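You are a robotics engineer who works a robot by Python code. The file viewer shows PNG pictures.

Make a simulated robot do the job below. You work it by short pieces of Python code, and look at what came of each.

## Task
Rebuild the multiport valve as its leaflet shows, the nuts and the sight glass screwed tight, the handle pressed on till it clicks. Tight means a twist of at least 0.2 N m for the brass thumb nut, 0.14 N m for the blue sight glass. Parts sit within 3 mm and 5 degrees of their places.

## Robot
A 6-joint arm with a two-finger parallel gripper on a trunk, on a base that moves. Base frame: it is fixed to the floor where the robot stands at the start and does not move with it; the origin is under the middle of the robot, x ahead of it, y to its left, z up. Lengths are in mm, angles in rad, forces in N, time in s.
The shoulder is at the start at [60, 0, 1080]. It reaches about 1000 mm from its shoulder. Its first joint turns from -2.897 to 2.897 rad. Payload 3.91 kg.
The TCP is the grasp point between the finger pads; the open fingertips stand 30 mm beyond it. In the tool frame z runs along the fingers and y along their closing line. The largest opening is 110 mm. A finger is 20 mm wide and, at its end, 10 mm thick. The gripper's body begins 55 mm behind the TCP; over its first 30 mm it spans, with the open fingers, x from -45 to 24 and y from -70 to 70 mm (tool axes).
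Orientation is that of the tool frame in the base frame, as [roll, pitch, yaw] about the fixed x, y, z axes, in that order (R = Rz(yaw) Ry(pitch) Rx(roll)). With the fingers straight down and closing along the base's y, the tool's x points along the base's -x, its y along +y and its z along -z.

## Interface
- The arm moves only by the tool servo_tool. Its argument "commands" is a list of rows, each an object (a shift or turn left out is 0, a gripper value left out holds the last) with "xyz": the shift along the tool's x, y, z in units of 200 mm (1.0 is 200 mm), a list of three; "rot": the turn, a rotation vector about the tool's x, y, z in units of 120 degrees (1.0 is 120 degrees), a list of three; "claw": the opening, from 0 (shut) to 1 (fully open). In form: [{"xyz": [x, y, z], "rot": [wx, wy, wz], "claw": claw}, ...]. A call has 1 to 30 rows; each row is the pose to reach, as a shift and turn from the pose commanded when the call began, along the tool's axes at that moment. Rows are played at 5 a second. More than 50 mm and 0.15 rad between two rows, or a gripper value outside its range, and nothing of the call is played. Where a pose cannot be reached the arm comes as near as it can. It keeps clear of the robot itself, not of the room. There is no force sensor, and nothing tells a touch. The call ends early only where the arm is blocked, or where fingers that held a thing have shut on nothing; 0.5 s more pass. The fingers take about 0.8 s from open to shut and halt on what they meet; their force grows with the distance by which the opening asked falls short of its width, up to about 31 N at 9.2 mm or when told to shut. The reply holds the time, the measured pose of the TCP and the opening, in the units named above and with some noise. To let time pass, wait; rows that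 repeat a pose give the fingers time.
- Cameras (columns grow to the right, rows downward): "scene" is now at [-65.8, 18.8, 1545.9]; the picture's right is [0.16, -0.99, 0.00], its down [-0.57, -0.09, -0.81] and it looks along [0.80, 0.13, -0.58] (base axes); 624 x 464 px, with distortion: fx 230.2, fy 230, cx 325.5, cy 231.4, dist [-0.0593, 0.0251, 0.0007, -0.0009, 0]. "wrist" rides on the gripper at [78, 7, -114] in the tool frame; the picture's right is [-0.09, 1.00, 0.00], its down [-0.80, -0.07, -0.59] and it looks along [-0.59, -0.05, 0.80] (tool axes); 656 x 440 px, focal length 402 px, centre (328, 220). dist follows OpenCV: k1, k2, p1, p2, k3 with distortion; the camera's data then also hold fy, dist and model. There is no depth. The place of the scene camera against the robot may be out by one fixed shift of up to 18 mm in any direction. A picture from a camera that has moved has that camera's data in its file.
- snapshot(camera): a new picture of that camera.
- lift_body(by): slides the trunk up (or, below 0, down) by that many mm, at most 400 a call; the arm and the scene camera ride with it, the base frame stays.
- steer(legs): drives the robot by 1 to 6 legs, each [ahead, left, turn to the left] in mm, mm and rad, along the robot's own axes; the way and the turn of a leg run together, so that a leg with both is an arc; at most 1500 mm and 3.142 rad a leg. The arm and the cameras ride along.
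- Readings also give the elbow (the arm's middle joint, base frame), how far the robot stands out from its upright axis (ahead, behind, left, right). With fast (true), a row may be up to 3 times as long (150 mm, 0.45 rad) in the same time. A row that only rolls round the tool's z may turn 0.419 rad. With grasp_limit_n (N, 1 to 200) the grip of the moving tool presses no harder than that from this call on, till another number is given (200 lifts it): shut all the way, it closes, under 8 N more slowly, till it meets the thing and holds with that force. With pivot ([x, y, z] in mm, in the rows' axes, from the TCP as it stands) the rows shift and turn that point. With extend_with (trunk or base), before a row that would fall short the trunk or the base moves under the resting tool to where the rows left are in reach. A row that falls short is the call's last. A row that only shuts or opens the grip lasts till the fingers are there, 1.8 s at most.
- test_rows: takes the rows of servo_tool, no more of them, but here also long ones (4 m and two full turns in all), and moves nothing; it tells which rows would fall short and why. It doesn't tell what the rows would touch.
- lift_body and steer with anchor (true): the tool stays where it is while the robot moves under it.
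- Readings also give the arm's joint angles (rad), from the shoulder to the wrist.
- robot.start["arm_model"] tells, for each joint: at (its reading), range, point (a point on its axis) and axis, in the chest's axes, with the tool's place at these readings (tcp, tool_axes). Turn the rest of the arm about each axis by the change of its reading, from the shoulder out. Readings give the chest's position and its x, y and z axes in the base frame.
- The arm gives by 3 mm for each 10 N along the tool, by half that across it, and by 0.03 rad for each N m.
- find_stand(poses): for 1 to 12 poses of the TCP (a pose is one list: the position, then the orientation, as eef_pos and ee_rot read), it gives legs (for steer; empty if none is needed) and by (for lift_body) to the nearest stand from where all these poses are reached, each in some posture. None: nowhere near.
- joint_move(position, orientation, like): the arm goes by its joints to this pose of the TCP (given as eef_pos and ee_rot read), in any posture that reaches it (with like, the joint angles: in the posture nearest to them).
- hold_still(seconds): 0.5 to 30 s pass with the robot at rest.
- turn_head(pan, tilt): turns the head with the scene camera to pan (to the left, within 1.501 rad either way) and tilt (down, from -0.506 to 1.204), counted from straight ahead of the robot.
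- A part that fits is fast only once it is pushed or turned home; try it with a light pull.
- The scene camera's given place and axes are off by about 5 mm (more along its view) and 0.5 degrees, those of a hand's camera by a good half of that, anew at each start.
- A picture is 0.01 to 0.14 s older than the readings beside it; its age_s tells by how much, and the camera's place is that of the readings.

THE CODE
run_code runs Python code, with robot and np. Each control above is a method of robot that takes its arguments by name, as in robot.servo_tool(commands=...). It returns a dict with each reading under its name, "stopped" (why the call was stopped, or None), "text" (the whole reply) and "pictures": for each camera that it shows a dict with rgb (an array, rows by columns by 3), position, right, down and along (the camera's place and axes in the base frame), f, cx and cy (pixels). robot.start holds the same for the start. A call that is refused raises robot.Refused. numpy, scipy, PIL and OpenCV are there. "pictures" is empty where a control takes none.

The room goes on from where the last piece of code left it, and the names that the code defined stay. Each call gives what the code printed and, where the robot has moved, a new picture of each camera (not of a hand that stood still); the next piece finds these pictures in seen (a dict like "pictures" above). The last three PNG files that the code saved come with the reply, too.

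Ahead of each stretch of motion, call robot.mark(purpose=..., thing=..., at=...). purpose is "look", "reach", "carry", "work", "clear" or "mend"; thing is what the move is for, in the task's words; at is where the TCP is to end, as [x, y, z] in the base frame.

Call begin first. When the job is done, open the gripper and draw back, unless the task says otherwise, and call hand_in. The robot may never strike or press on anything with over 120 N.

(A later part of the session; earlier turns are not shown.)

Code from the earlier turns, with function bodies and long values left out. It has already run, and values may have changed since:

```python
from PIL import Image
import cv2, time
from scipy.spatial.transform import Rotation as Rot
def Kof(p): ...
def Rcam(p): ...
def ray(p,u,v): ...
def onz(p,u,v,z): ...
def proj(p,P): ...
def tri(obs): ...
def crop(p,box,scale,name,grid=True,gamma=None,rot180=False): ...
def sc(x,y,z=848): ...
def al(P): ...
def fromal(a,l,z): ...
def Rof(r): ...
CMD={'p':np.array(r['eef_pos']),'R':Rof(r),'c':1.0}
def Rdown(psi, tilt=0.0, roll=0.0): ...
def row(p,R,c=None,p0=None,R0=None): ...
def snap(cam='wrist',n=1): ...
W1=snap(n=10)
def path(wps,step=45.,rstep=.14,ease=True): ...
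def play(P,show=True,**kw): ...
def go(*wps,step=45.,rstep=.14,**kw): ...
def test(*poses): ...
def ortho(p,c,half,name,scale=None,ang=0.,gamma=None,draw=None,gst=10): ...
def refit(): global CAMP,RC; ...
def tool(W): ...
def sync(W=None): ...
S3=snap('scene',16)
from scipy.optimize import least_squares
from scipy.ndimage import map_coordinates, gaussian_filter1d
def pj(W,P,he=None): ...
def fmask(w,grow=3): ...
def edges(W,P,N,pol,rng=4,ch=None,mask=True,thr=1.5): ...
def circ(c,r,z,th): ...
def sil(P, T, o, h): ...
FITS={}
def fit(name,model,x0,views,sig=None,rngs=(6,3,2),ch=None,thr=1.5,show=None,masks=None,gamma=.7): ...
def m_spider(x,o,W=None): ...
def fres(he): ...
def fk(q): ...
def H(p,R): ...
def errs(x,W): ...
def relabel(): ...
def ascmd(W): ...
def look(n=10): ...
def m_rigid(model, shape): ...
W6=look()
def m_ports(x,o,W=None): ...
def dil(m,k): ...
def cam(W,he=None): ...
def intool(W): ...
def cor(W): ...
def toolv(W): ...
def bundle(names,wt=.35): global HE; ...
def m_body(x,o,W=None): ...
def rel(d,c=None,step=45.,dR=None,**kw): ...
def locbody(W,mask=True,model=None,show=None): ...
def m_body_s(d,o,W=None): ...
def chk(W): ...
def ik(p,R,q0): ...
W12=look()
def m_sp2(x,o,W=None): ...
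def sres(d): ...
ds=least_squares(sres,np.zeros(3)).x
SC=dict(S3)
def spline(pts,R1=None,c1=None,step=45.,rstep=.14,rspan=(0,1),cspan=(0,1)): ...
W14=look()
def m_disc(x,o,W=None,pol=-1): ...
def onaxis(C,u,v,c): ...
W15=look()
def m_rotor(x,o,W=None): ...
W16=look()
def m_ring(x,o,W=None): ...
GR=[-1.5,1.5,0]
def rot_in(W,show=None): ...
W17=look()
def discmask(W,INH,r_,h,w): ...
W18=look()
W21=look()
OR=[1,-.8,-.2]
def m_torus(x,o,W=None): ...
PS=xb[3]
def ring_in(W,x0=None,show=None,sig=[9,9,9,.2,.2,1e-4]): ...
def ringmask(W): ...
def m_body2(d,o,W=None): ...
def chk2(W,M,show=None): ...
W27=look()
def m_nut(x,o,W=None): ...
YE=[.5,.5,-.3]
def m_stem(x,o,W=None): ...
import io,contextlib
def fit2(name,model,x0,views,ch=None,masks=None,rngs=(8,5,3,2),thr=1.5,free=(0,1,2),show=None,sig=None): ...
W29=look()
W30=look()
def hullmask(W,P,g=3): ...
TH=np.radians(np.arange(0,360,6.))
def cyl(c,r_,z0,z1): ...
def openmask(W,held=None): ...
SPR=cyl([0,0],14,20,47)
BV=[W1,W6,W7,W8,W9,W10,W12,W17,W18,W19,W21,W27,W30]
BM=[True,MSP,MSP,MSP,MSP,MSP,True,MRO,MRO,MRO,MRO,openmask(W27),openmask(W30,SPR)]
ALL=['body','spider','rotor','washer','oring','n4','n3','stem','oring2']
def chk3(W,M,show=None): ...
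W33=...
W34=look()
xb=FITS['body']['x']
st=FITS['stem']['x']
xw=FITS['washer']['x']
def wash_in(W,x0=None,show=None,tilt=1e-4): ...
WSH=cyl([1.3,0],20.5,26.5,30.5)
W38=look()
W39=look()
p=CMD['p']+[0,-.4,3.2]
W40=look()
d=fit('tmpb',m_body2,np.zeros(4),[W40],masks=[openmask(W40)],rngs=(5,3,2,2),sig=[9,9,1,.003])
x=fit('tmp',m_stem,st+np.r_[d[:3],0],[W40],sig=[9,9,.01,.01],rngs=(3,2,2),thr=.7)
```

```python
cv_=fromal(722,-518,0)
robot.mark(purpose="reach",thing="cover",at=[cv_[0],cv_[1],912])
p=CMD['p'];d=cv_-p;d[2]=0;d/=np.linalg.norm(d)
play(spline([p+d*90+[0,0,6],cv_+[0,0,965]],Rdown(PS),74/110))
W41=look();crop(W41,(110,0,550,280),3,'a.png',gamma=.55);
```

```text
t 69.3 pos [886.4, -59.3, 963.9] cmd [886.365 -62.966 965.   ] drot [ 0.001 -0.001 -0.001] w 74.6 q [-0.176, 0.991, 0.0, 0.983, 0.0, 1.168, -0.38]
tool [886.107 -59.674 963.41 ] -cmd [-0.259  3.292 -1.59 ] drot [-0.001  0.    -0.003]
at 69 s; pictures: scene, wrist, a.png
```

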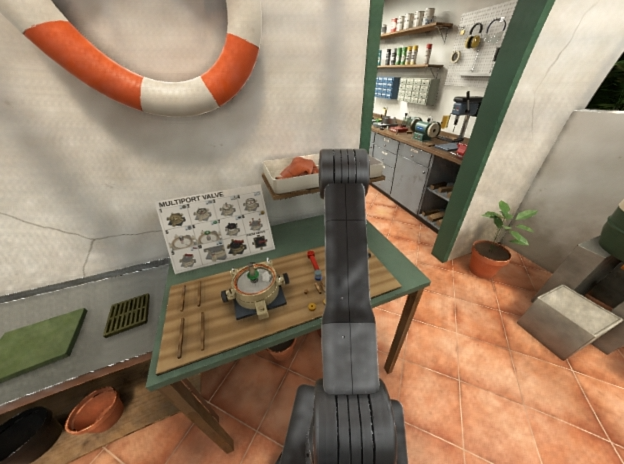

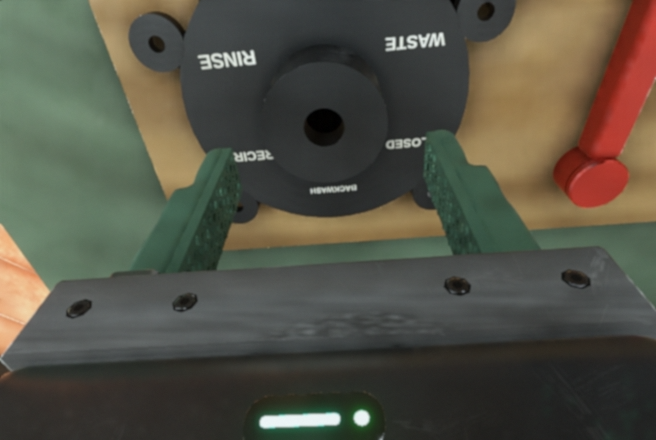

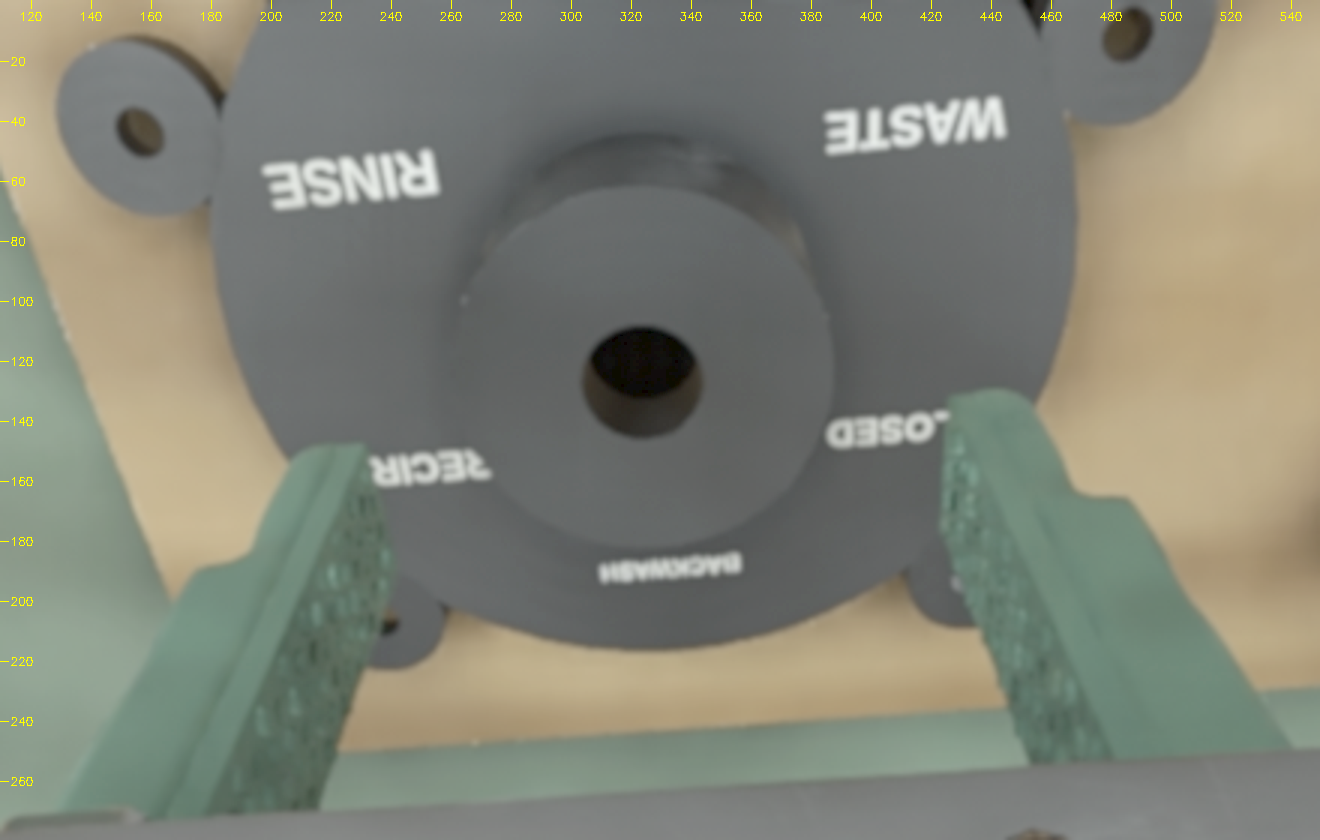

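```python
EA=np.radians([115,-115,45,-45])
def m_cover(x,o,W=None):
    cx,cy,z,a,Rd,Re,re,ze,zh,rh=x;b=np.arctan2(cy-o[1],cx-o[0]);Ps=[];Ts=[]
    th=np.radians(np.arange(0,360,3.));th=th[np.min(abs((th[:,None]-EA+np.pi)%(2*np.pi)-np.pi),1)>.16]
    P,T=circ((cx,cy),Rd,z,a+th);Ps.append(sil(P,T,o,8));Ts.append(T)
    for e in EA:
        P,T=circ((cx+Re*np.cos(a+e),cy+Re*np.sin(a+e)),re,z+ze,a+e+np.radians(np.arange(-120,121,10.)));Ps.append(sil(P,T,o,8+ze));Ts.append(T)
    P,T=circ((cx,cy),rh,z+zh,np.radians(np.arange(0,360,10.)));Ps.append(P);Ts.append(T)
    return np.vstack(Ps),np.vstack(Ts),1
h0,e=tri([(cor(W41),323.8,127),(cor(W14),618,30)]);print(h0,e)
e0,e=tri([(cor(W41),156.5,43.5),(cor(W14),499,148),(cor(W15),534,191)]);print(e0,e)
xc=fit('tmp',m_cover,[h0[0],h0[1],869,PS,76,88,13,e0[2]-869,h0[2]-869,9.6],[W41],sig=[9,9,.1,1,2,1,1,2,2,1],rngs=(8,5,3,2))
xc=fit2('cover',m_cover,xc,[W14,W15,W30,W34,W41],rngs=(6,4,3,2),free=(0,1),show='a.png')
def bund(names):
    with contextlib.redirect_stdout(io.StringIO()) as f_: bundle(names)
    print('\n'.join(l for l in f_.getvalue().split('\n') if l[:1].isalpha()))
ALL.append('cover')
BV+=[W33,W40];BM+=[openmask(W33,SPR),openmask(W40)]
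fit2('body',m_body,xb,BV,masks=BM,rngs=(5,3,2),free=(0,1));FITS['body']['x0'][2]=919.7;FITS['body']['sig'][2]=.4
fit2('stem',m_stem,st,[W27,W30,W40],rngs=(2.5,2),thr=.7,free=(0,1))
fit2('oring2',m_torus,FITS['oring2']['x'],[W27,W30,W33,W40],ch=OR,rngs=(5,3,2))
bund(ALL);xb=FITS['body']['x'];st=FITS['stem']['x'];xc=FITS['cover']['x'];print(toolv(W41)[0])
```

```text
[886.592 -62.916 900.579] [0.27, 0.27]
[ 896.548 -149.856  868.747] [0.66, 0.11, 0.77]
tmp [886.81  -62.725 868.993   0.549  74.888  86.979  13.18    0.225  32.015   9.324] n [136] med 0.12 rms 0.25
cover [887.353 -62.992 867.626   0.546  75.693  87.631  13.222   0.228  31.872   9.38 ] [107, 59, 83, 50, 136] rms 0.73
body [622.926 244.262 918.969   0.551  35.064   9.195 943.88   87.99    2.007  13.643 938.332  61.736 943.464  70.279] [330, 186, 159, 160, 157, 160, 198, 64, 71, 94, 102, 73, 97, 93, 64] rms 0.92
stem [ 621.991  244.665 1010.075    7.331] [39, 30, 44] rms 0.62
oring2 [624.221 241.708 942.179  66.336   2.191] [120, 112, 92, 118] rms 1.35
HE [ 0.433  0.836  0.651  1.24  -6.695  0.038] +- [0.156 0.23  0.302 0.889 0.74  0.757]
body [622.665 244.225 919.307   0.551  34.978   9.185 943.858  87.914   2.005  13.639 938.598  61.588 943.941  70.182] +- [0.23 0.17 0.31 0.   0.06 0.03 0.34 0.13 0.   0.03 0.31 0.09 0.31 0.11] med 0.15
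spider [573.163 483.327 877.244   3.693  60.294  53.532   5.652   5.065] +- [0.44 0.39 0.73 0.   0.18 0.17 0.09 0.21] med 0.12
rotor [ 775.912 -160.38   870.6     60.207  949.693    7.251] +- [0.34 0.38 0.67 0.14 0.63 0.06] med 0.17
washer [845.135 147.858 863.473  19.881   9.71    1.293] +- [0.42 0.27 0.54 0.08 0.07 0.21] med 0.18
oring [439.566 390.087 871.988  66.412   2.266] +- [0.3  0.32 0.82 0.2  0.04] med 0.24
n4 [ 677.653 -103.029  877.608   12.958    2.934] +- [0.31 0.36 0.65 0.07 0.06] med 0.25
n3 [648.96  -56.341 877.781  12.966   2.938] +- [0.27 0.29 0.57 0.06 0.06] med 0.2
stem [ 622.077  244.564 1009.931    7.296] +- [0.28 0.19 0.38 0.05] med 0.21
oring2 [623.466 242.09  942.998  66.179   2.196] +- [0.24 0.18 0.36 0.12 0.03] med 0.31
cover [887.343 -63.175 867.708   0.55   75.525  87.786  13.234   0.018  32.227   9.407] +- [0.41 0.32 0.52 0.   0.14 0.18 0.1  0.26 0.25 0.06] med 0.14
[886.109 -60.316 963.686]
at 69 s; pictures: a.png
```

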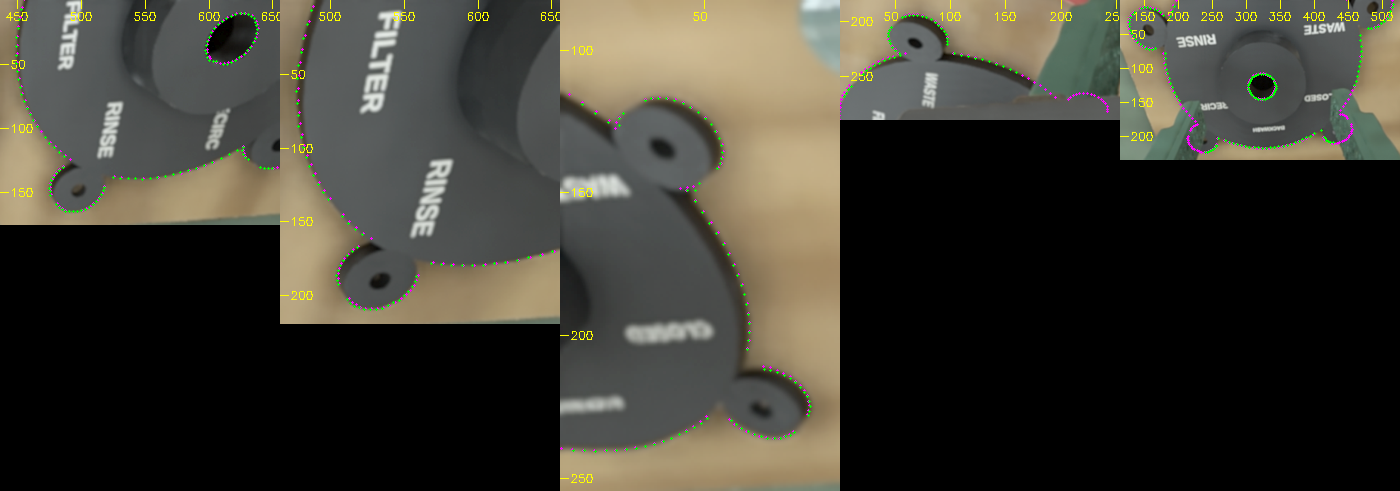

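```python
p0,R=toolv(W41);dd=np.r_[xc[:2],907]-p0;p=CMD['p']
go((p+dd*[1,1,.5],None,None),(p+dd,None,None))
W42=look()
def cov_in(W,x0=None,show=None,tilt=.01):
    p,R=toolv(W);sh=np.r_[0,0,0,0,xc[4:]]
    x=fit('tmp',m_rigid(m_cover,sh),np.r_[xc[:3] if x0 is None else p+R@x0,0,0,xc[3]],[W],sig=[9,9,9,tilt,tilt,1],rngs=(7,4,3,2),show=show)
    Rc=Rot.from_rotvec([x[3],x[4],0]).as_matrix()@Rot.from_euler('z',x[5]).as_matrix()
    print('cover in tool',R.T@(x[:3]-p));return R.T@(x[:3]-p),R.T@Rc
INH,RIN=cov_in(W42)
assert abs(INH[0])<3 and abs(INH[1])<3
go((None,None,0.))
robot.mark(purpose="carry",thing="cover",at=[st[0],st[1],992])
p=CMD['p'];t=np.r_[st[:2]-[1.5,1.8],0];d=t-p;d[2]=0;d/=np.linalg.norm(d)
play(spline([p+[0,0,75],t-d*230+[0,0,1062],t-d*130+[0,0,1080],t+[0,0,1074]]))
W43=look();INH,RIN=cov_in(W43,INH,'a.png')
```

```text
t 70.7 pos [886.2, -62.1, 906.8] cmd [887.599 -65.825 908.314] drot [ 0.001 -0.001 -0.001] w 74.6 q [-0.171, 1.066, 0.0, 1.009, 0.0, 1.065, -0.384]
tool [885.838 -63.349 906.951] -cmd [-1.761  2.476 -1.363] drot [0. 0. 0.]
tmp [887.608 -63.122 868.197   0.002  -0.005   0.551] n [107] med 0.13 rms 0.24
cover in tool [-1.626 -0.74  38.754]
t 71.9 pos [886.5, -61.9, 907.3] cmd [887.599 -65.825 908.314] drot [-0.002  0.005 -0.001] w 59.5 q [-0.173, 1.068, 0.0, 1.005, 0.0, 1.07, -0.382]
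t 74.7 pos [618.7, 246.2, 1076.4] cmd [ 620.577  242.764 1074.   ] drot [ 0.002  0.001 -0.003] w 59.5 q [-0.874, 0.592, 0.0, 1.368, 0.003, 1.178, 0.318]
tool [ 620.377  245.893 1075.694] -cmd [-0.2    3.129  1.694] drot [ 0.003  0.001 -0.003]
tmp [ 622.049  246.721 1036.398    0.004    0.005    0.548] n [101] med 0.18 rms 0.42
cover in tool [-1.834 -0.302 39.297]
at 75 s; pictures: scene, wrist, a.png
```

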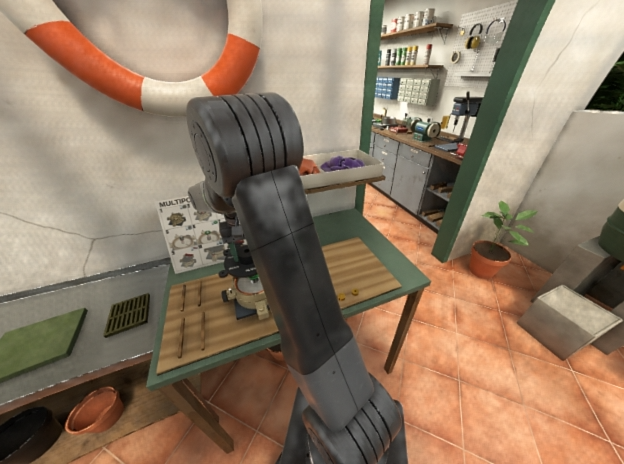

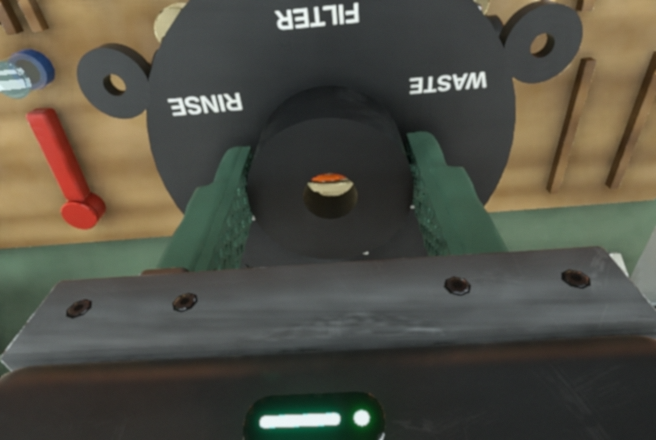

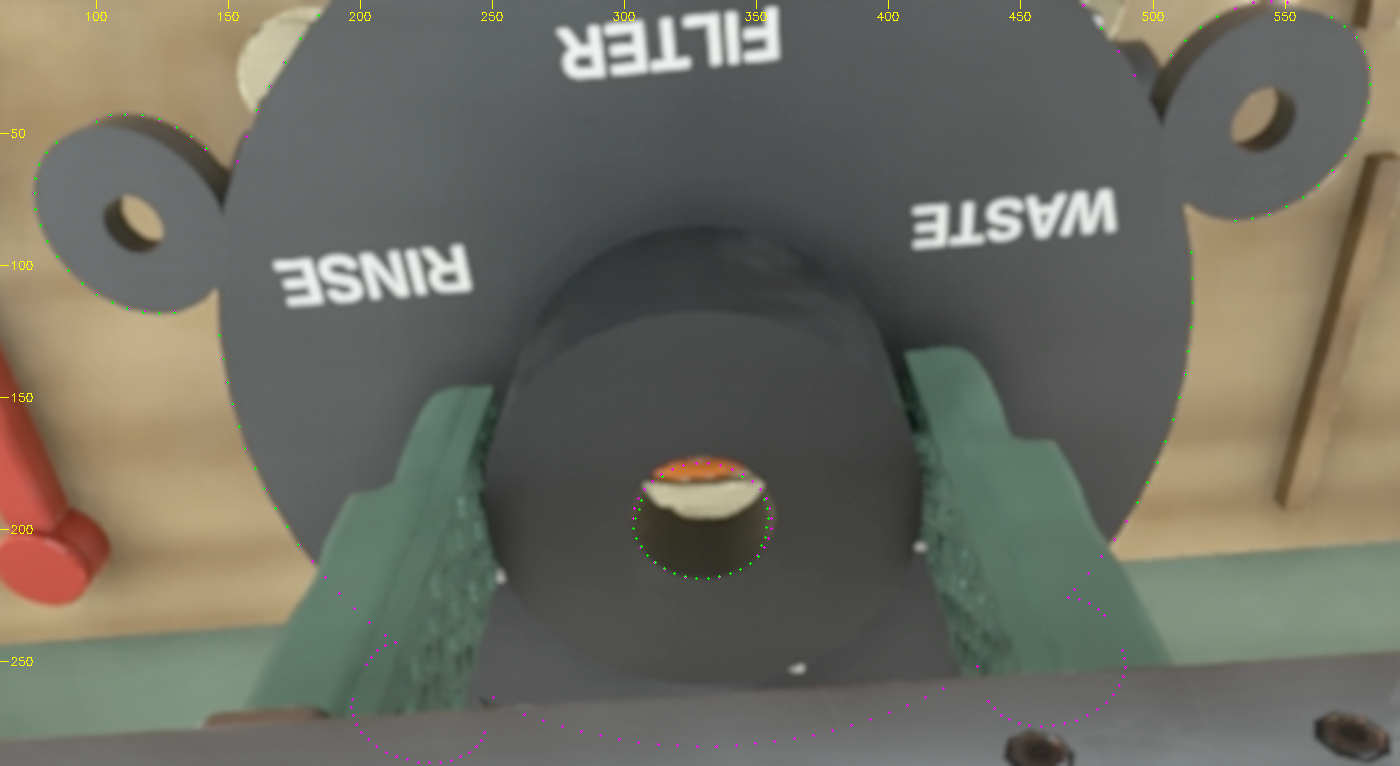

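```python
def hp(W):
    g=np.log(W['f32']+8);return cv2.GaussianBlur(g,(0,0),1.0)-cv2.GaussianBlur(g,(0,0),4)
def align(W,Wr,M,Mr,z=866.):
    """fit W's own pose correction so that the board-level things match the reference view"""
    a,b=hp(Wr),hp(W);gm=np.hypot(cv2.Sobel(a,-1,1,0),cv2.Sobel(a,-1,0,1)).sum(2);ok=(gm>.35)&~dil(Mr,8);ok[:8]=0;ok[:,:8]=0;ok[:,-8:]=0
    v,u=np.nonzero(ok);o,R=cam(Wr);d=np.c_[(u-327.5)/Wr['f'],(v-219.5)/Wr['f'],np.ones(len(u))]@R.T;P=o+d*((z-o[2])/d[:,2])[:,None];ref=a[v,u]
    W['dv']=np.zeros(6);q=pj(W,P);k=(q[:,0]>10)&(q[:,0]<645)&(q[:,1]>10)&(q[:,1]<430);k[k]&=~dil(M,10)[q[k,1].astype(int),q[k,0].astype(int)];P=P[k];ref=ref[k]
    sv=np.array([.6]*3+[.0015]*3)
    def res(x):
        W['dv']=x*sv;q=pj(W,P);s=np.stack([map_coordinates(b[...,c],[q[:,1],q[:,0]],order=1) for c in range(3)],1);r=(s-ref).ravel()
        return np.r_[r/np.sqrt(np.sqrt(1+(r/.03)**2))*8,x]
    s=least_squares(res,np.zeros(6),diff_step=None,x_scale=1.);res(s.x);print('align n',len(P),'dv',W['dv']*[1,1,1,1e3,1e3,1e3],'res',np.median(abs(s.fun[:-6])/8).round(4),'sig',np.median(abs(ref)).round(4))
def covmask(W):
    T=intool(W);m=fmask(W['w'])|hullmask(T,cyl(INH,76.5,INH[2],INH[2]+8))|hullmask(T,cyl(INH,31,INH[2]-33,INH[2]))
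    for e in EA: m|=hullmask(T,cyl(INH+RIN@[88*np.cos(e),88*np.sin(e),0],14,INH[2],INH[2]+8))
    return m
def bodymask(W): return hullmask(W,cyl(xb,121,862,925))|hullmask(W,cyl(xb,103,925,968))|fmask(W['w'])
def chk4(W,Wr):
    p0,R0=toolv(W);o0=p0+R0@INH-st[:3]
    align(W,Wr,covmask(W)|bodymask(W),bodymask(Wr));p,R=toolv(W);o=p+R@INH-st[:3];Rc=R@RIN
    print('offset by pose',o0,'by picture',o,'rot',Rot.from_matrix(Rc@Rot.from_euler('z',-xb[3]).as_matrix()).as_rotvec());return o
o=chk4(W43,W16)
p=CMD['p'];dd=np.array([-o[0],-o[1],-38])
go((p+dd*[1,1,.5],None,None),(p+dd,None,None))
W44=look();o=chk4(W44,W17)
```

```text
align n 13603 dv [-0.001  0.003 -0.317  0.475  0.125  0.017] res 0.0149 sig 0.0683
offset by pose [-0.029  2.158 26.466] by picture [-0.269  2.06  26.685] rot [ 0.004  0.006 -0.003]
t 75.6 pos [620.5, 243.2, 1038.3] cmd [ 620.846  240.703 1036.   ] drot [ 0.003  0.002 -0.001] w 59.5 q [-0.869, 0.639, 0.0, 1.415, 0.003, 1.084, 0.314]
tool [ 619.94   244.17  1037.866] -cmd [-0.906  3.467  1.866] drot [ 0.004  0.001 -0.002]
align n 10540 dv [-0.216  0.221 -0.005  0.001 -0.86  -0.809] res 0.0158 sig 0.07
offset by pose [ -0.441   0.452 -11.361] by picture [ -0.114   0.185 -11.227] rot [ 0.003  0.004 -0.002]
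at 76 s; pictures: scene, wrist
```

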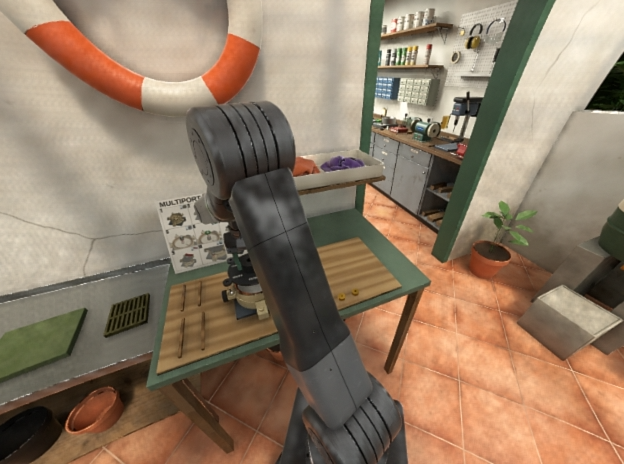

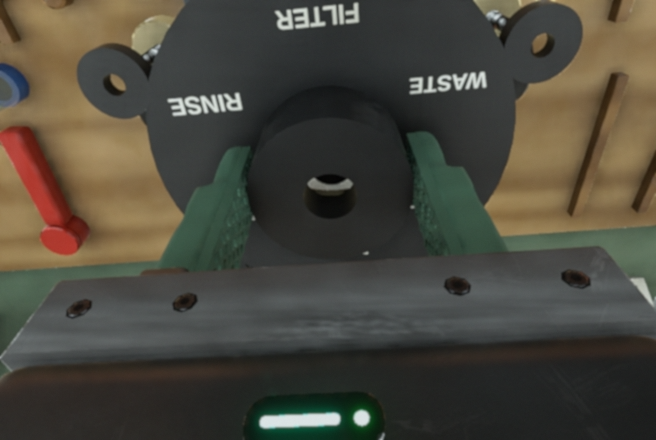

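```python
rel([0,0,-10],step=5)
W45=look(4);o=chk4(W45,W18)
if o[2]<-18.5:
    rel([-o[0]*.5+.3,-o[1]*.5-.2,-10.5],step=5)
    W46=look();o=chk4(W46,W18)
```

```text
t 76.5 pos [620.7, 241.8, 1027.1] cmd [ 620.846  240.703 1026.   ] drot [ 0.002  0.004 -0.001] w 59.5 q [-0.867, 0.651, 0.0, 1.431, 0.005, 1.058, 0.311]
tool [ 619.583  243.138 1026.958] -cmd [-1.264  2.435  0.958] drot [ 0.005  0.003 -0.001]
align n 9024 dv [-0.215  0.003  0.065 -0.999 -3.892 -1.039] res 0.0158 sig 0.0721
offset by pose [ -0.887  -0.532 -22.271] by picture [ -0.31   -1.257 -22.246] rot [ 0.003  0.004 -0.003]
t 77.7 pos [622.3, 244.3, 1015.8] cmd [ 621.302  241.132 1015.5  ] drot [ 0.002  0.004 -0.001] w 59.5 q [-0.867, 0.668, 0.0, 1.438, 0.003, 1.031, 0.312]
tool [ 622.473  242.75  1015.06 ] -cmd [ 1.171  1.618 -0.44 ] drot [ 0.002  0.001 -0.002]
align n 7439 dv [ 0.18  -0.012 -0.997  0.229  1.742 -0.017] res 0.0166 sig 0.0743
offset by pose [  2.059  -1.048 -34.169] by picture [  1.278  -0.907 -33.391] rot [ 0.004  0.006 -0.001]
at 78 s; pictures: scene, wrist
```

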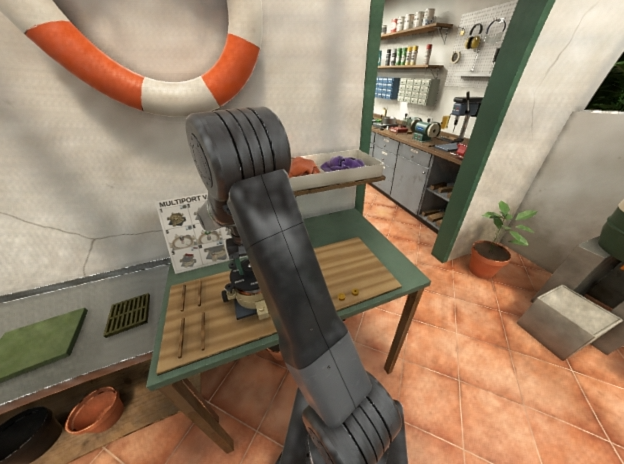

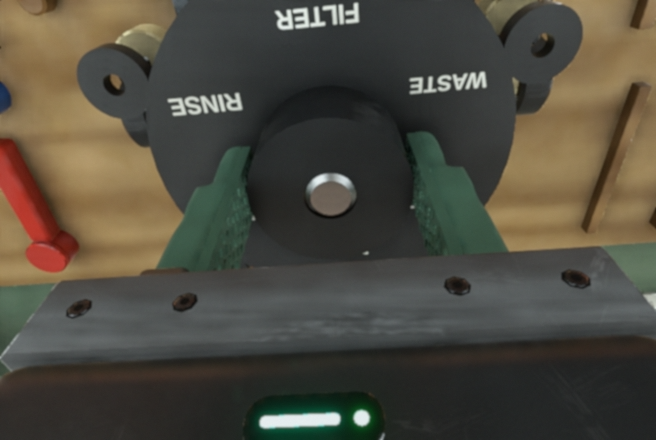

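```python
STUD=np.array([np.r_[xb[:2]+88*np.array([np.cos(xb[3]+e),np.sin(xb[3]+e)]),967] for e in EA])
ims=[]
for k in range(4):
    rowi=[]
    for W in (W6,W12,W17,W21,W27,W30,W33,W40):
        u,v=pj(W,STUD[k])[0];x0,y0=int(u)-14,int(v)-14
        a=crop(W,(x0,y0,x0+28,y0+28),6,'a.png',grid=False)
        for q in pj(W,circ(STUD[k],3,967,TH[::4])[0]): cv2.circle(a,(int((q[0]-x0+.5)*6),int((q[1]-y0+.5)*6)),1,(255,0,255),-1)
        rowi.append(a)
    ims.append(np.hstack(rowi))
Image.fromarray(np.vstack(ims)).save('a.png')
ims=[]
for k,(x0,y0) in ((1,(70,20)),(0,(485,0))):
    a=crop(W46,(x0,y0,x0+100,y0+100),6.5,'b.png',gamma=.6)
    for q in pj(W46,circ(STUD[k],3,967,TH[::4])[0]): cv2.circle(a,(int((q[0]-x0+.5)*6.5),int((q[1]-y0+.5)*6.5)),1,(255,0,255),-1)
    ims.append(a)
Image.fromarray(np.hstack(ims)).save('b.png')
```

```text
at 78 s; pictures: a.png, b.png
```

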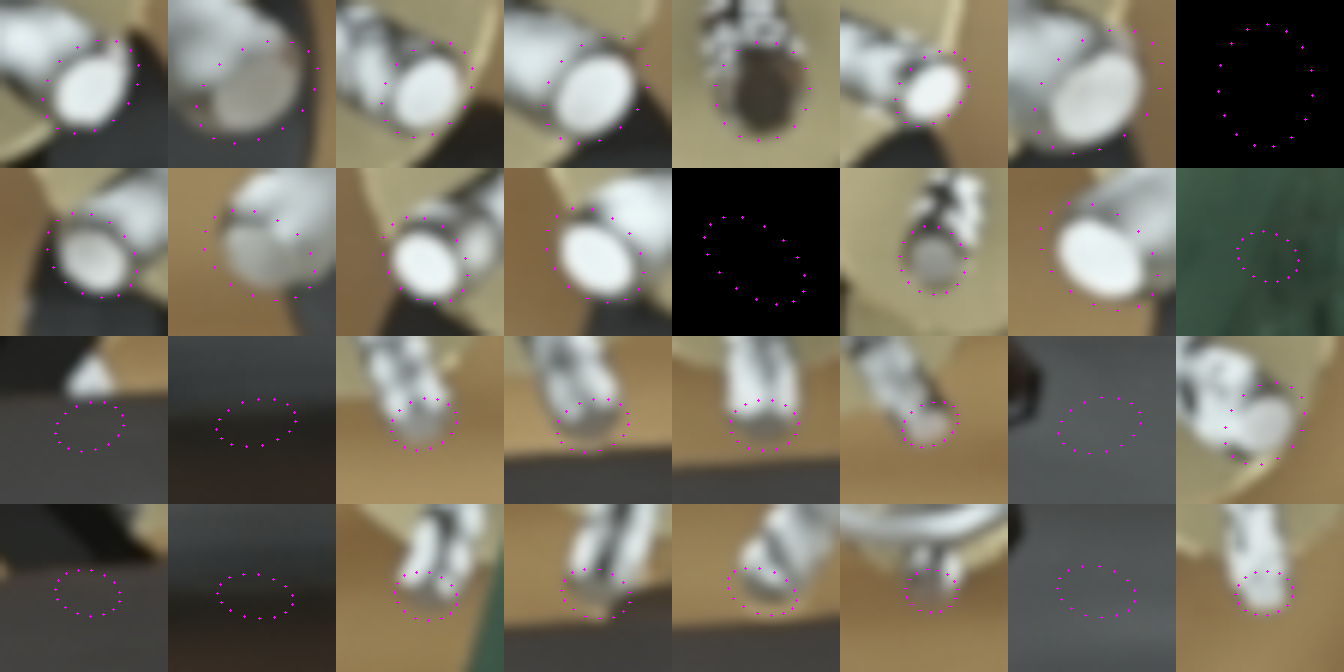

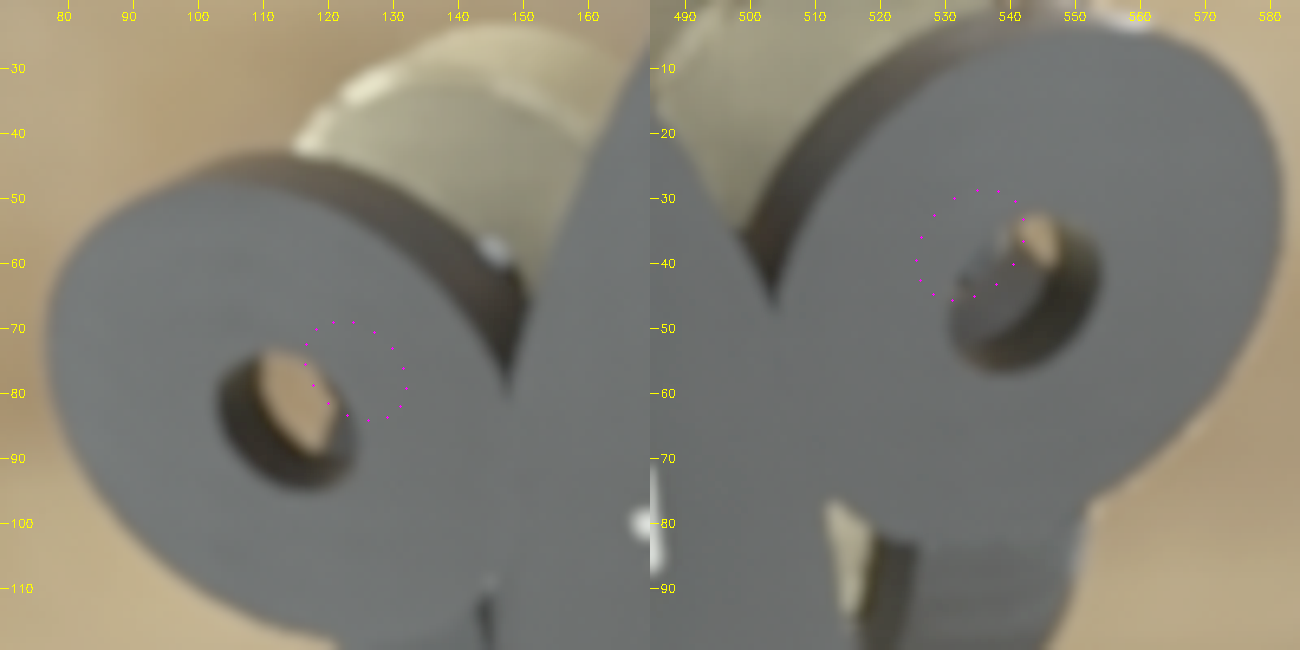

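```python
p=CMD['p']+[-.4,.3,0]
go((p+[0,0,-2],None,None),(p+[0,0,-9],None,None,4))
W47=look(6);o=chk4(W47,W21)
if o[2]<-40:
    rel([(.6-o[0])*.4,(-.34-o[1])*.4,(951-1010)-o[2]-1.5],step=6)
    W48=look();o=chk4(W48,W33)
```

```text
t 78.7 pos [620.7, 243.8, 1006.5] cmd [ 620.902  241.432 1006.5  ] drot [ 0.002  0.004 -0.001] w 59.5 q [-0.869, 0.684, 0.0, 1.445, 0.003, 1.011, 0.312]
tool [ 620.377  243.976 1005.158] -cmd [-0.525  2.544 -1.342] drot [ 0.004  0.002 -0.002]
align n 6396 dv [-0.003  0.677 -0.562 -0.525 -2.433 -0.239] res 0.0135 sig 0.0745
offset by pose [ -0.042   0.26  -44.07 ] by picture [  0.408   0.007 -43.175] rot [ 0.003  0.004 -0.003]
t 79.5 pos [620.5, 242.8, 992.4] cmd [620.978 241.293 989.175] drot [-0.001 -0.002 -0.002] w 59.6 q [-0.869, 0.705, 0.0, 1.457, -0.002, 0.977, 0.314]
tool [621.837 242.08  991.72 ] -cmd [0.858 0.787 2.545] drot [-0.    -0.001 -0.002]
align n 2576 dv [ 0.489  0.159 -0.484 -0.148  2.473 -0.009] res 0.0181 sig 0.0819
offset by pose [  1.525  -1.792 -57.506] by picture [  0.997  -1.039 -57.012] rot [0.002 0.004 0.   ]
at 80 s; pictures: scene, wrist
```

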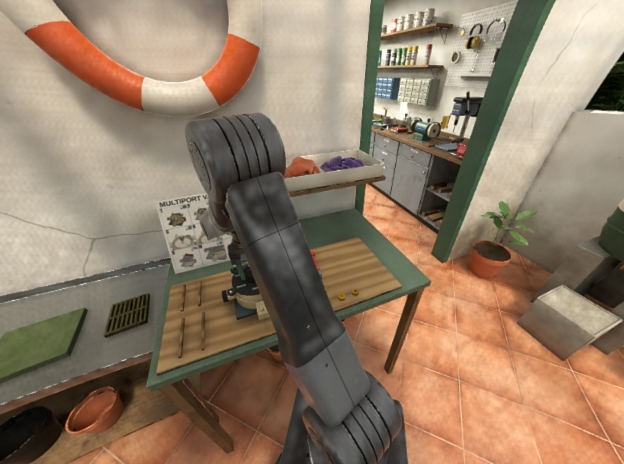

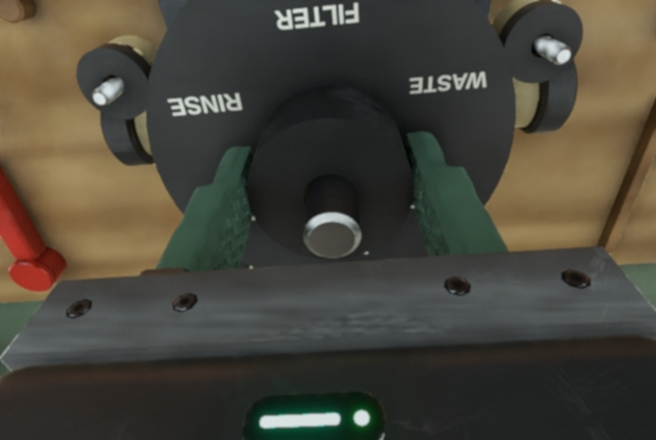

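```python
n1,e=tri([(cor(W1),122,165.5),(cor(W40),100,174)]);n2,e=tri([(cor(W1),92.5,190.5),(cor(W40),93,221.5)])
n1=fit2('n1',m_nut,np.r_[n1,13,2.9],[W1,W40],ch=YE);n2=fit2('n2',m_nut,np.r_[n2,13,2.9],[W1,W29,W40],ch=YE)
p=CMD['p']
robot.mark(purpose="clear",thing="cover",at=(p+[0,0,60]).tolist())
go((p+[0,0,1.5],None,None),(None,None,74/110),show=False)
robot.mark(purpose="reach",thing="brass thumb nut",at=[n1[0],n1[1],896])
t=np.r_[n1[:2]-[0,1.5],0];d=t-p;d[2]=0;d/=np.linalg.norm(d)
play(spline([p+[0,0,70],p+d*100+[0,0,58],t+[0,0,940]],Rdown(PS+np.pi/2),40/110,rspan=(.1,1),cspan=(.35,.9)))
W49=look()
x=fit('tmp',m_nut,np.r_[n1[:2],877.7,12.96,2.94],[W49],sig=[9,9,.5,.01,.01],ch=YE,rngs=(9,5,3,2));print(toolv(W49)[0])
```

```text
n1 [591.608  37.04  876.642  13.242   2.243] [54, 54] rms 0.17
n2 [620.221  -9.287 877.23   13.115   2.921] [54, 42, 54] rms 0.36
t 83.5 pos [591.1, 37.1, 940.5] cmd [591.608  35.54  940.   ] drot [ 0.006 -0.003 -0.001] w 39.8 q [-0.559, 0.592, 0.0, 1.911, 0.007, 0.634, -1.576]
tool [590.736  35.835 940.812] -cmd [-0.871  0.294  0.812] drot [ 0.005 -0.002  0.002]
tmp [590.909  36.589 877.43   12.96    2.93 ] n [54] med 0.16 rms 0.21
[590.736  35.835 940.812]
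at 84 s; pictures: scene, wrist
```

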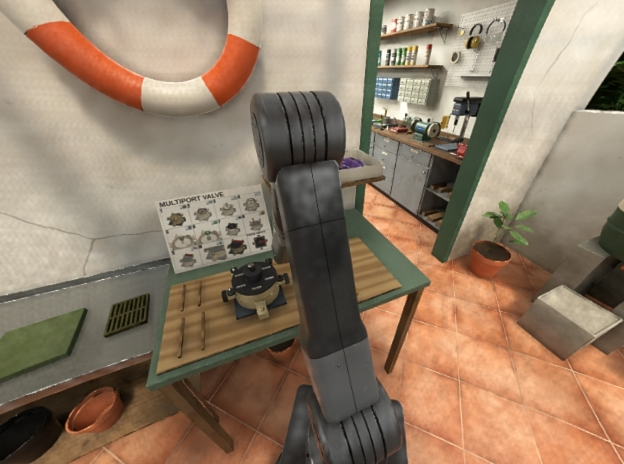

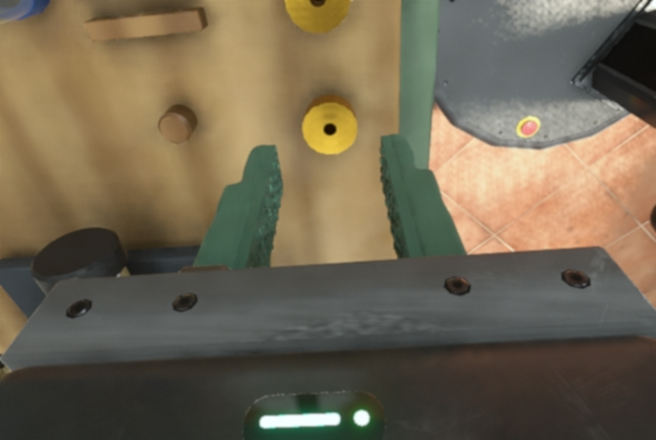

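```python
def nut_in(W,x0=(0,0,19),show=None):
    T=intool(W);p,R=toolv(W);sh=np.r_[0,0,0,12.96,2.94]
    with contextlib.redirect_stdout(io.StringIO()): x=fit('tmp',m_rigid(m_nut,sh),np.r_[p+R@np.array(x0,float),0,0,0],[W],sig=[9,9,3,.003,.003,1e-4],ch=YE,rngs=(9,5,3,2),show=show)
    print('nut top in tool',R.T@(x[:3]-p),'world',x[:3]);return R.T@(x[:3]-p)
dd=np.r_[x[:2],896.5]-toolv(W49)[0];p=CMD['p']
go((p+dd*[1,1,.6],None,36/110),(p+dd,None,None))
W50=look();NIN=nut_in(W50)
```

```text
t 84.3 pos [593.9, 36.6, 893.8] cmd [591.781  36.295 895.688] drot [ 0.005 -0.001 -0.001] w 36.0 q [-0.557, 0.71, 0.0, 1.922, 0.009, 0.506, -1.58]
tool [592.673  36.076 895.366] -cmd [ 0.892 -0.218 -0.322] drot [ 0.004 -0.001 -0.001]
nut top in tool [-1.076  0.96  17.021] world [591.311  36.562 878.346]
at 84 s; pictures: scene, wrist
```

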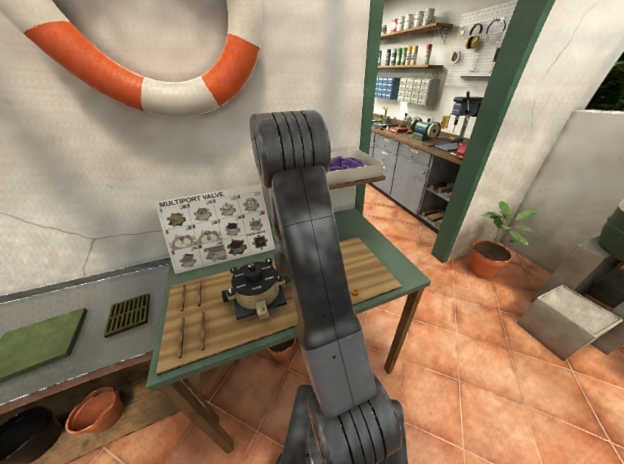

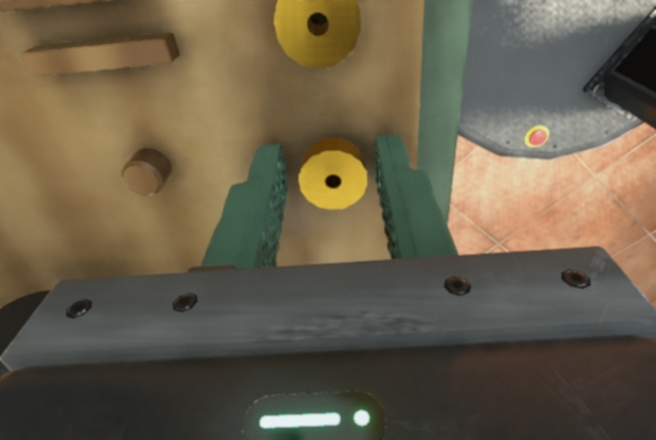

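```python
p=CMD['p']+CMD['R']@np.array([-1.1,.7,-.8])
go((p,None,None),(None,None,0.),grasp_limit_n=15)
def psi_for(P,q7):
    az=np.arctan2(P[1]+104,P[0]-238);return az-q7
K=1;S_=STUD[K];ps=psi_for(S_,-2.85);print(ps)
robot.mark(purpose="carry",thing="brass thumb nut",at=[S_[0],S_[1],1001])
t=np.r_[S_[:2]-[.5,1],0];d=t-p;d[2]=0;d/=np.linalg.norm(d)
play(spline([p+[0,0,70],t-d*55+[0,0,1036],t+[0,0,1042]],Rdown(ps),rspan=(.08,1)))
W51=look();NIN=nut_in(W51);crop(W51,(250,40,410,220),5.5,'a.png');
```

```text
t 85.9 pos [591.9, 38.1, 895.4] cmd [590.608  36.865 896.488] drot [0.001 0.002 0.   ] w 24.3 q [-0.56, 0.705, 0.0, 1.922, 0.005, 0.511, -1.571]
3.433902153777981
t 88.8 pos [630.3, 156.4, 1043.4] cmd [ 632.195  155.798 1042.   ] drot [ 0.    -0.002 -0.002] w 24.3 q [-0.735, 0.545, 0.0, 1.559, -0.002, 1.035, -2.702]
tool [ 630.465  156.24  1042.153] -cmd [-1.73   0.442  0.153] drot [ 0.    -0.004 -0.002]
nut top in tool [ 0.216 -0.181 18.228] world [ 630.685  156.482 1023.926]
at 89 s; pictures: scene, wrist, a.png
```

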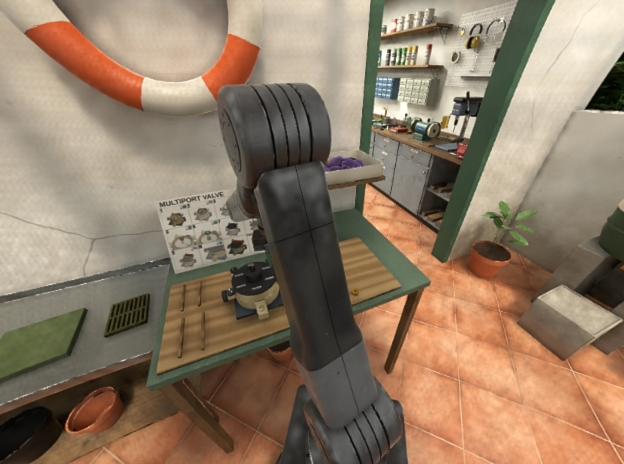

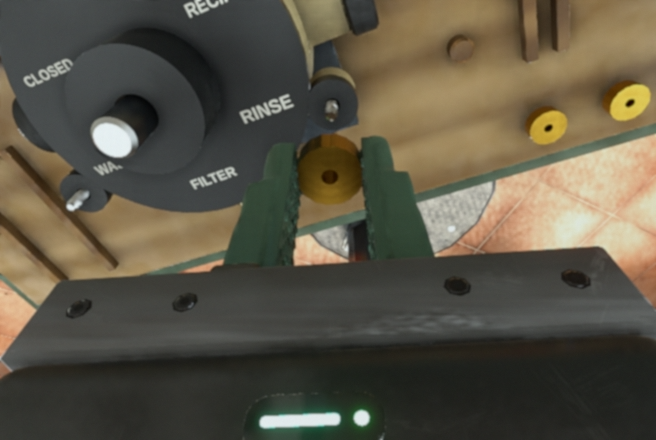

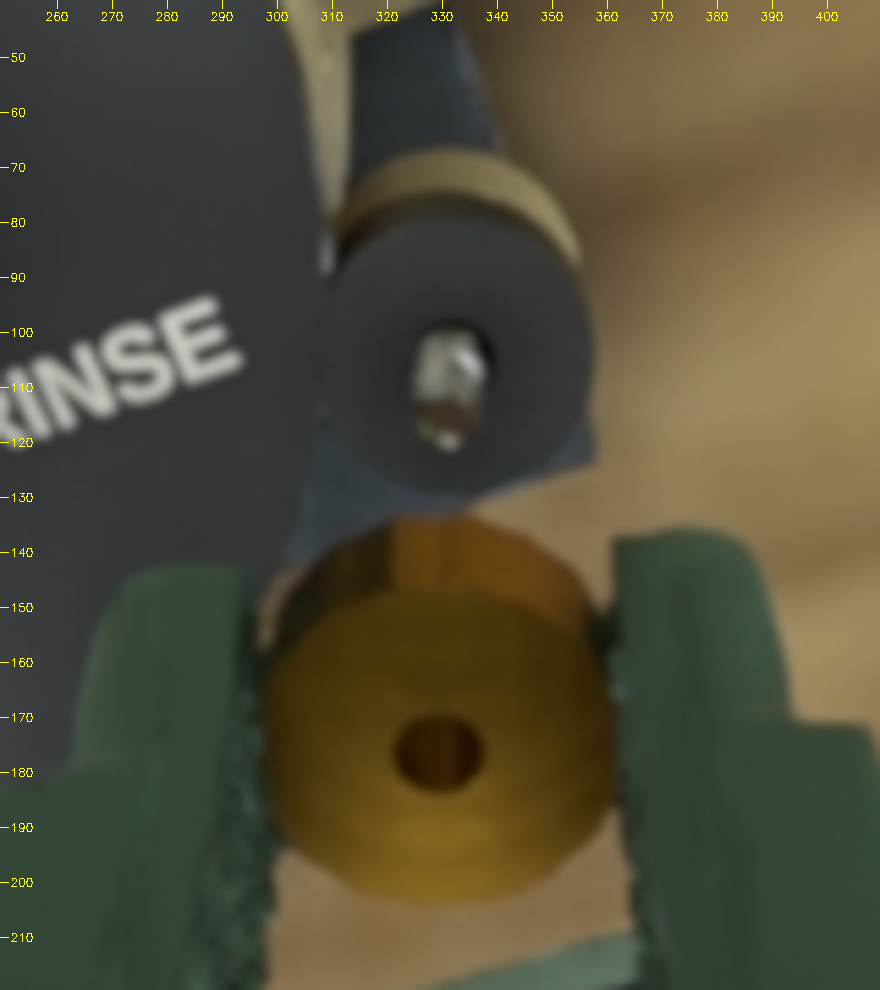

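```python
def psi_for(P,q7):
    dx,dy=P[0]-238,P[1]+104;return np.arctan2(dy,dx)+np.arcsin(68/np.hypot(dx,dy))-q7
C=cor(W51);print('stud by picture',onz(C,330.7,116.5,967),'model',STUD[1],pj(W51,STUD[:2]))
NUTH=cyl([0,0],13.5,17,36)
def topmask(W,held=NUTH):
    m=fmask(W['w'])|hullmask(W,cyl(st,12,984,1011))
    if held is not None: m|=hullmask(intool(W),held)
    return m
x0=np.r_[xb[:2],952.5,xb[3],xc[4:]]
xcv=fit('tmp',m_cover,x0,[W51],sig=[9,9,1,.01]+[.01]*6,masks=[topmask(W51)],show='a.png');print(xcv[:4]-x0[:4])
x=fit('tmp',m_stem,st,[W51],sig=[9,9,.01,.01],rngs=(5,3,2),thr=.7);print(x[:2]-st[:2])
for n_ in('n2','n3'): x=fit('tmp',m_nut,FITS[n_]['x'],[W51],sig=[9,9,.01,.1,.1],ch=YE);print(x[:2]-FITS[n_]['x'][:2])
crop(W51,(50,100,170,220),8,'b.png');
```

```text
stud by picture [631.807 156.1   967.   ] model [632.695 156.798 967.   ] [[ 67.884 206.446]
 [329.67  114.527]]
tmp [622.342 242.778 952.785   0.55   75.525  87.785  13.236   0.018  32.227   9.407] n [70] med 0.08 rms 0.3
[-0.323 -1.447  0.285 -0.   ]
tmp [ 621.727  242.507 1009.932    7.326] n [45] med 0.15 rms 0.15
[-0.35  -2.056]
tmp [620.009  -9.621 877.23   13.083   2.444] n [54] med 0.1 rms 0.17
[-0.212 -0.334]
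tmp [648.822 -55.871 877.781  13.046   2.528] n [54] med 0.12 rms 0.16
[-0.138  0.47 ]
at 89 s; pictures: a.png, b.png
```

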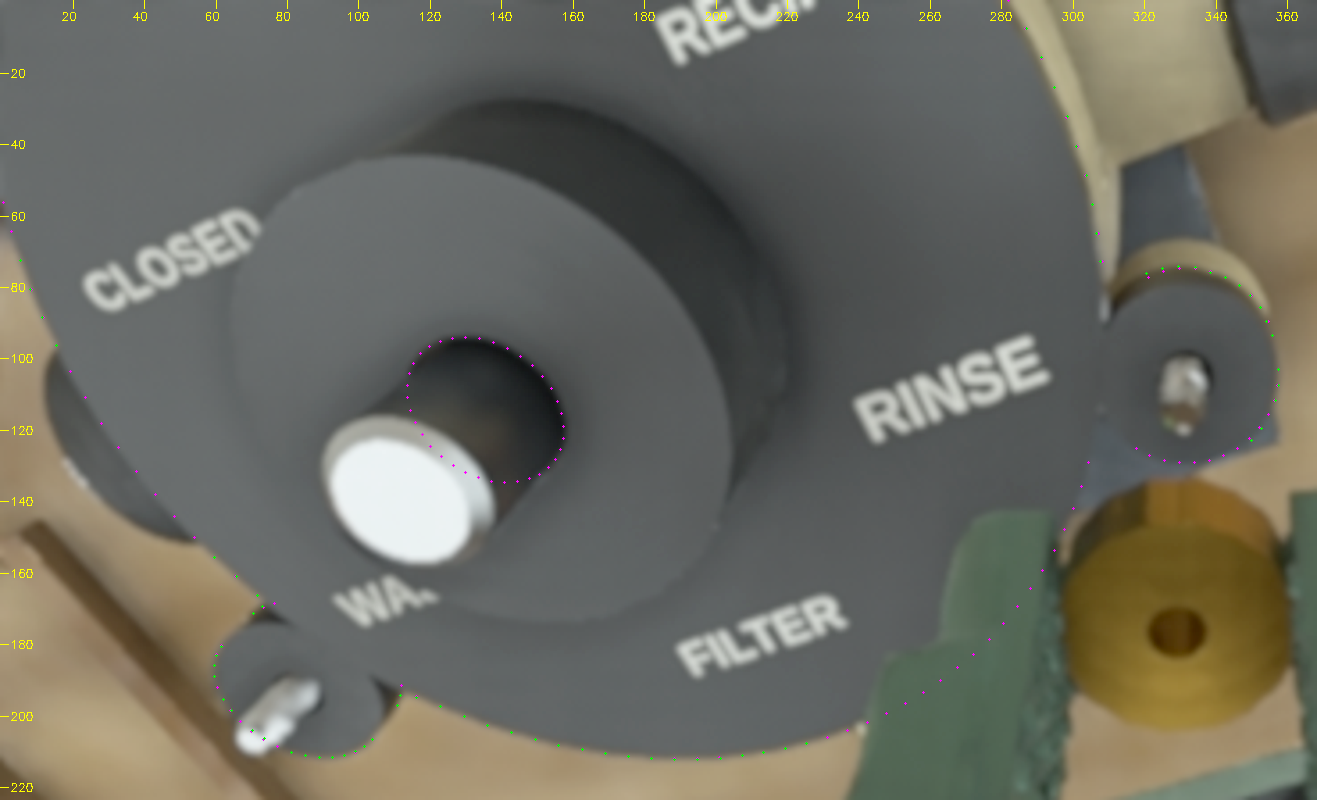

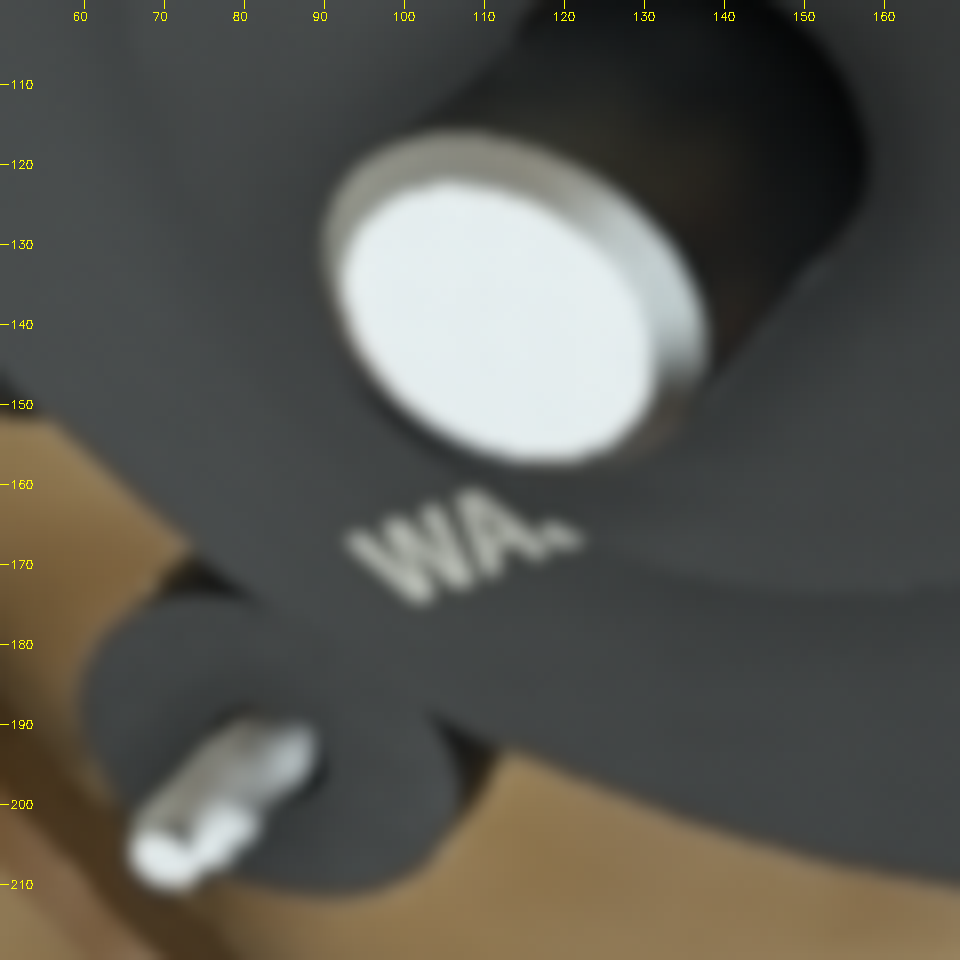

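```python
xcv=np.r_[xb[0]+.5,xb[1]-.7,952.6,xb[3],xc[4:]]
def m_cov_s(d,o,W=None):
    x=xcv.copy();x[:4]+=d;return m_cover(x,o,W)
def loc(W,held=NUTH,extra=None,show=None):
    m=topmask(W,held)
    for k in DONE: m|=hullmask(W,cyl(STUD[k],13.5,952,970))
    if extra is not None: m|=extra
    return fit('loc',m_cov_s,np.zeros(4),[W],sig=[9,9,.4,.002],masks=[m],rngs=(7,4,2,2),show=show)
DONE=[]
def nutoff(W,K,NIN,**kw):
    d=loc(W,**kw);p,R=toolv(W);s=STUD[K]+d[:3]+d[3]*np.cross([0,0,1],STUD[K]-np.r_[xcv[:2],967]);o=p+R@(NIN+[0,0,16.1])-s
    print('nut bottom - stud top',o,'tilt',R[:2,2]);return o
o=nutoff(W51,K,NIN)
p=CMD['p'];dd=np.array([-o[0],-o[1],3-o[2]])
go((p+dd*[1,1,.6],None,None),(p+dd,None,None))
W52=look();o=nutoff(W52,K,NIN)
```

```text
loc [-0.825 -0.745  0.181 -0.   ] n [70] med 0.08 rms 0.3
nut bottom - stud top [-1.106  0.438 40.645] tilt [0.004 0.   ]
t 89.7 pos [631.6, 157.3, 1006.1] cmd [ 633.301  155.361 1004.355] drot [ 0.    -0.002 -0.004] w 24.3 q [-0.735, 0.604, 0.0, 1.592, -0.002, 0.941, -2.7]
tool [ 633.002  156.635 1005.753] -cmd [-0.299  1.274  1.398] drot [-0.    -0.005 -0.003]
loc [ 0.806 -0.975  0.503 -0.001] n [53] med 0.12 rms 0.26
nut bottom - stud top [-0.06   1.05   3.923] tilt [ 0.005 -0.   ]
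at 90 s; pictures: scene, wrist
```

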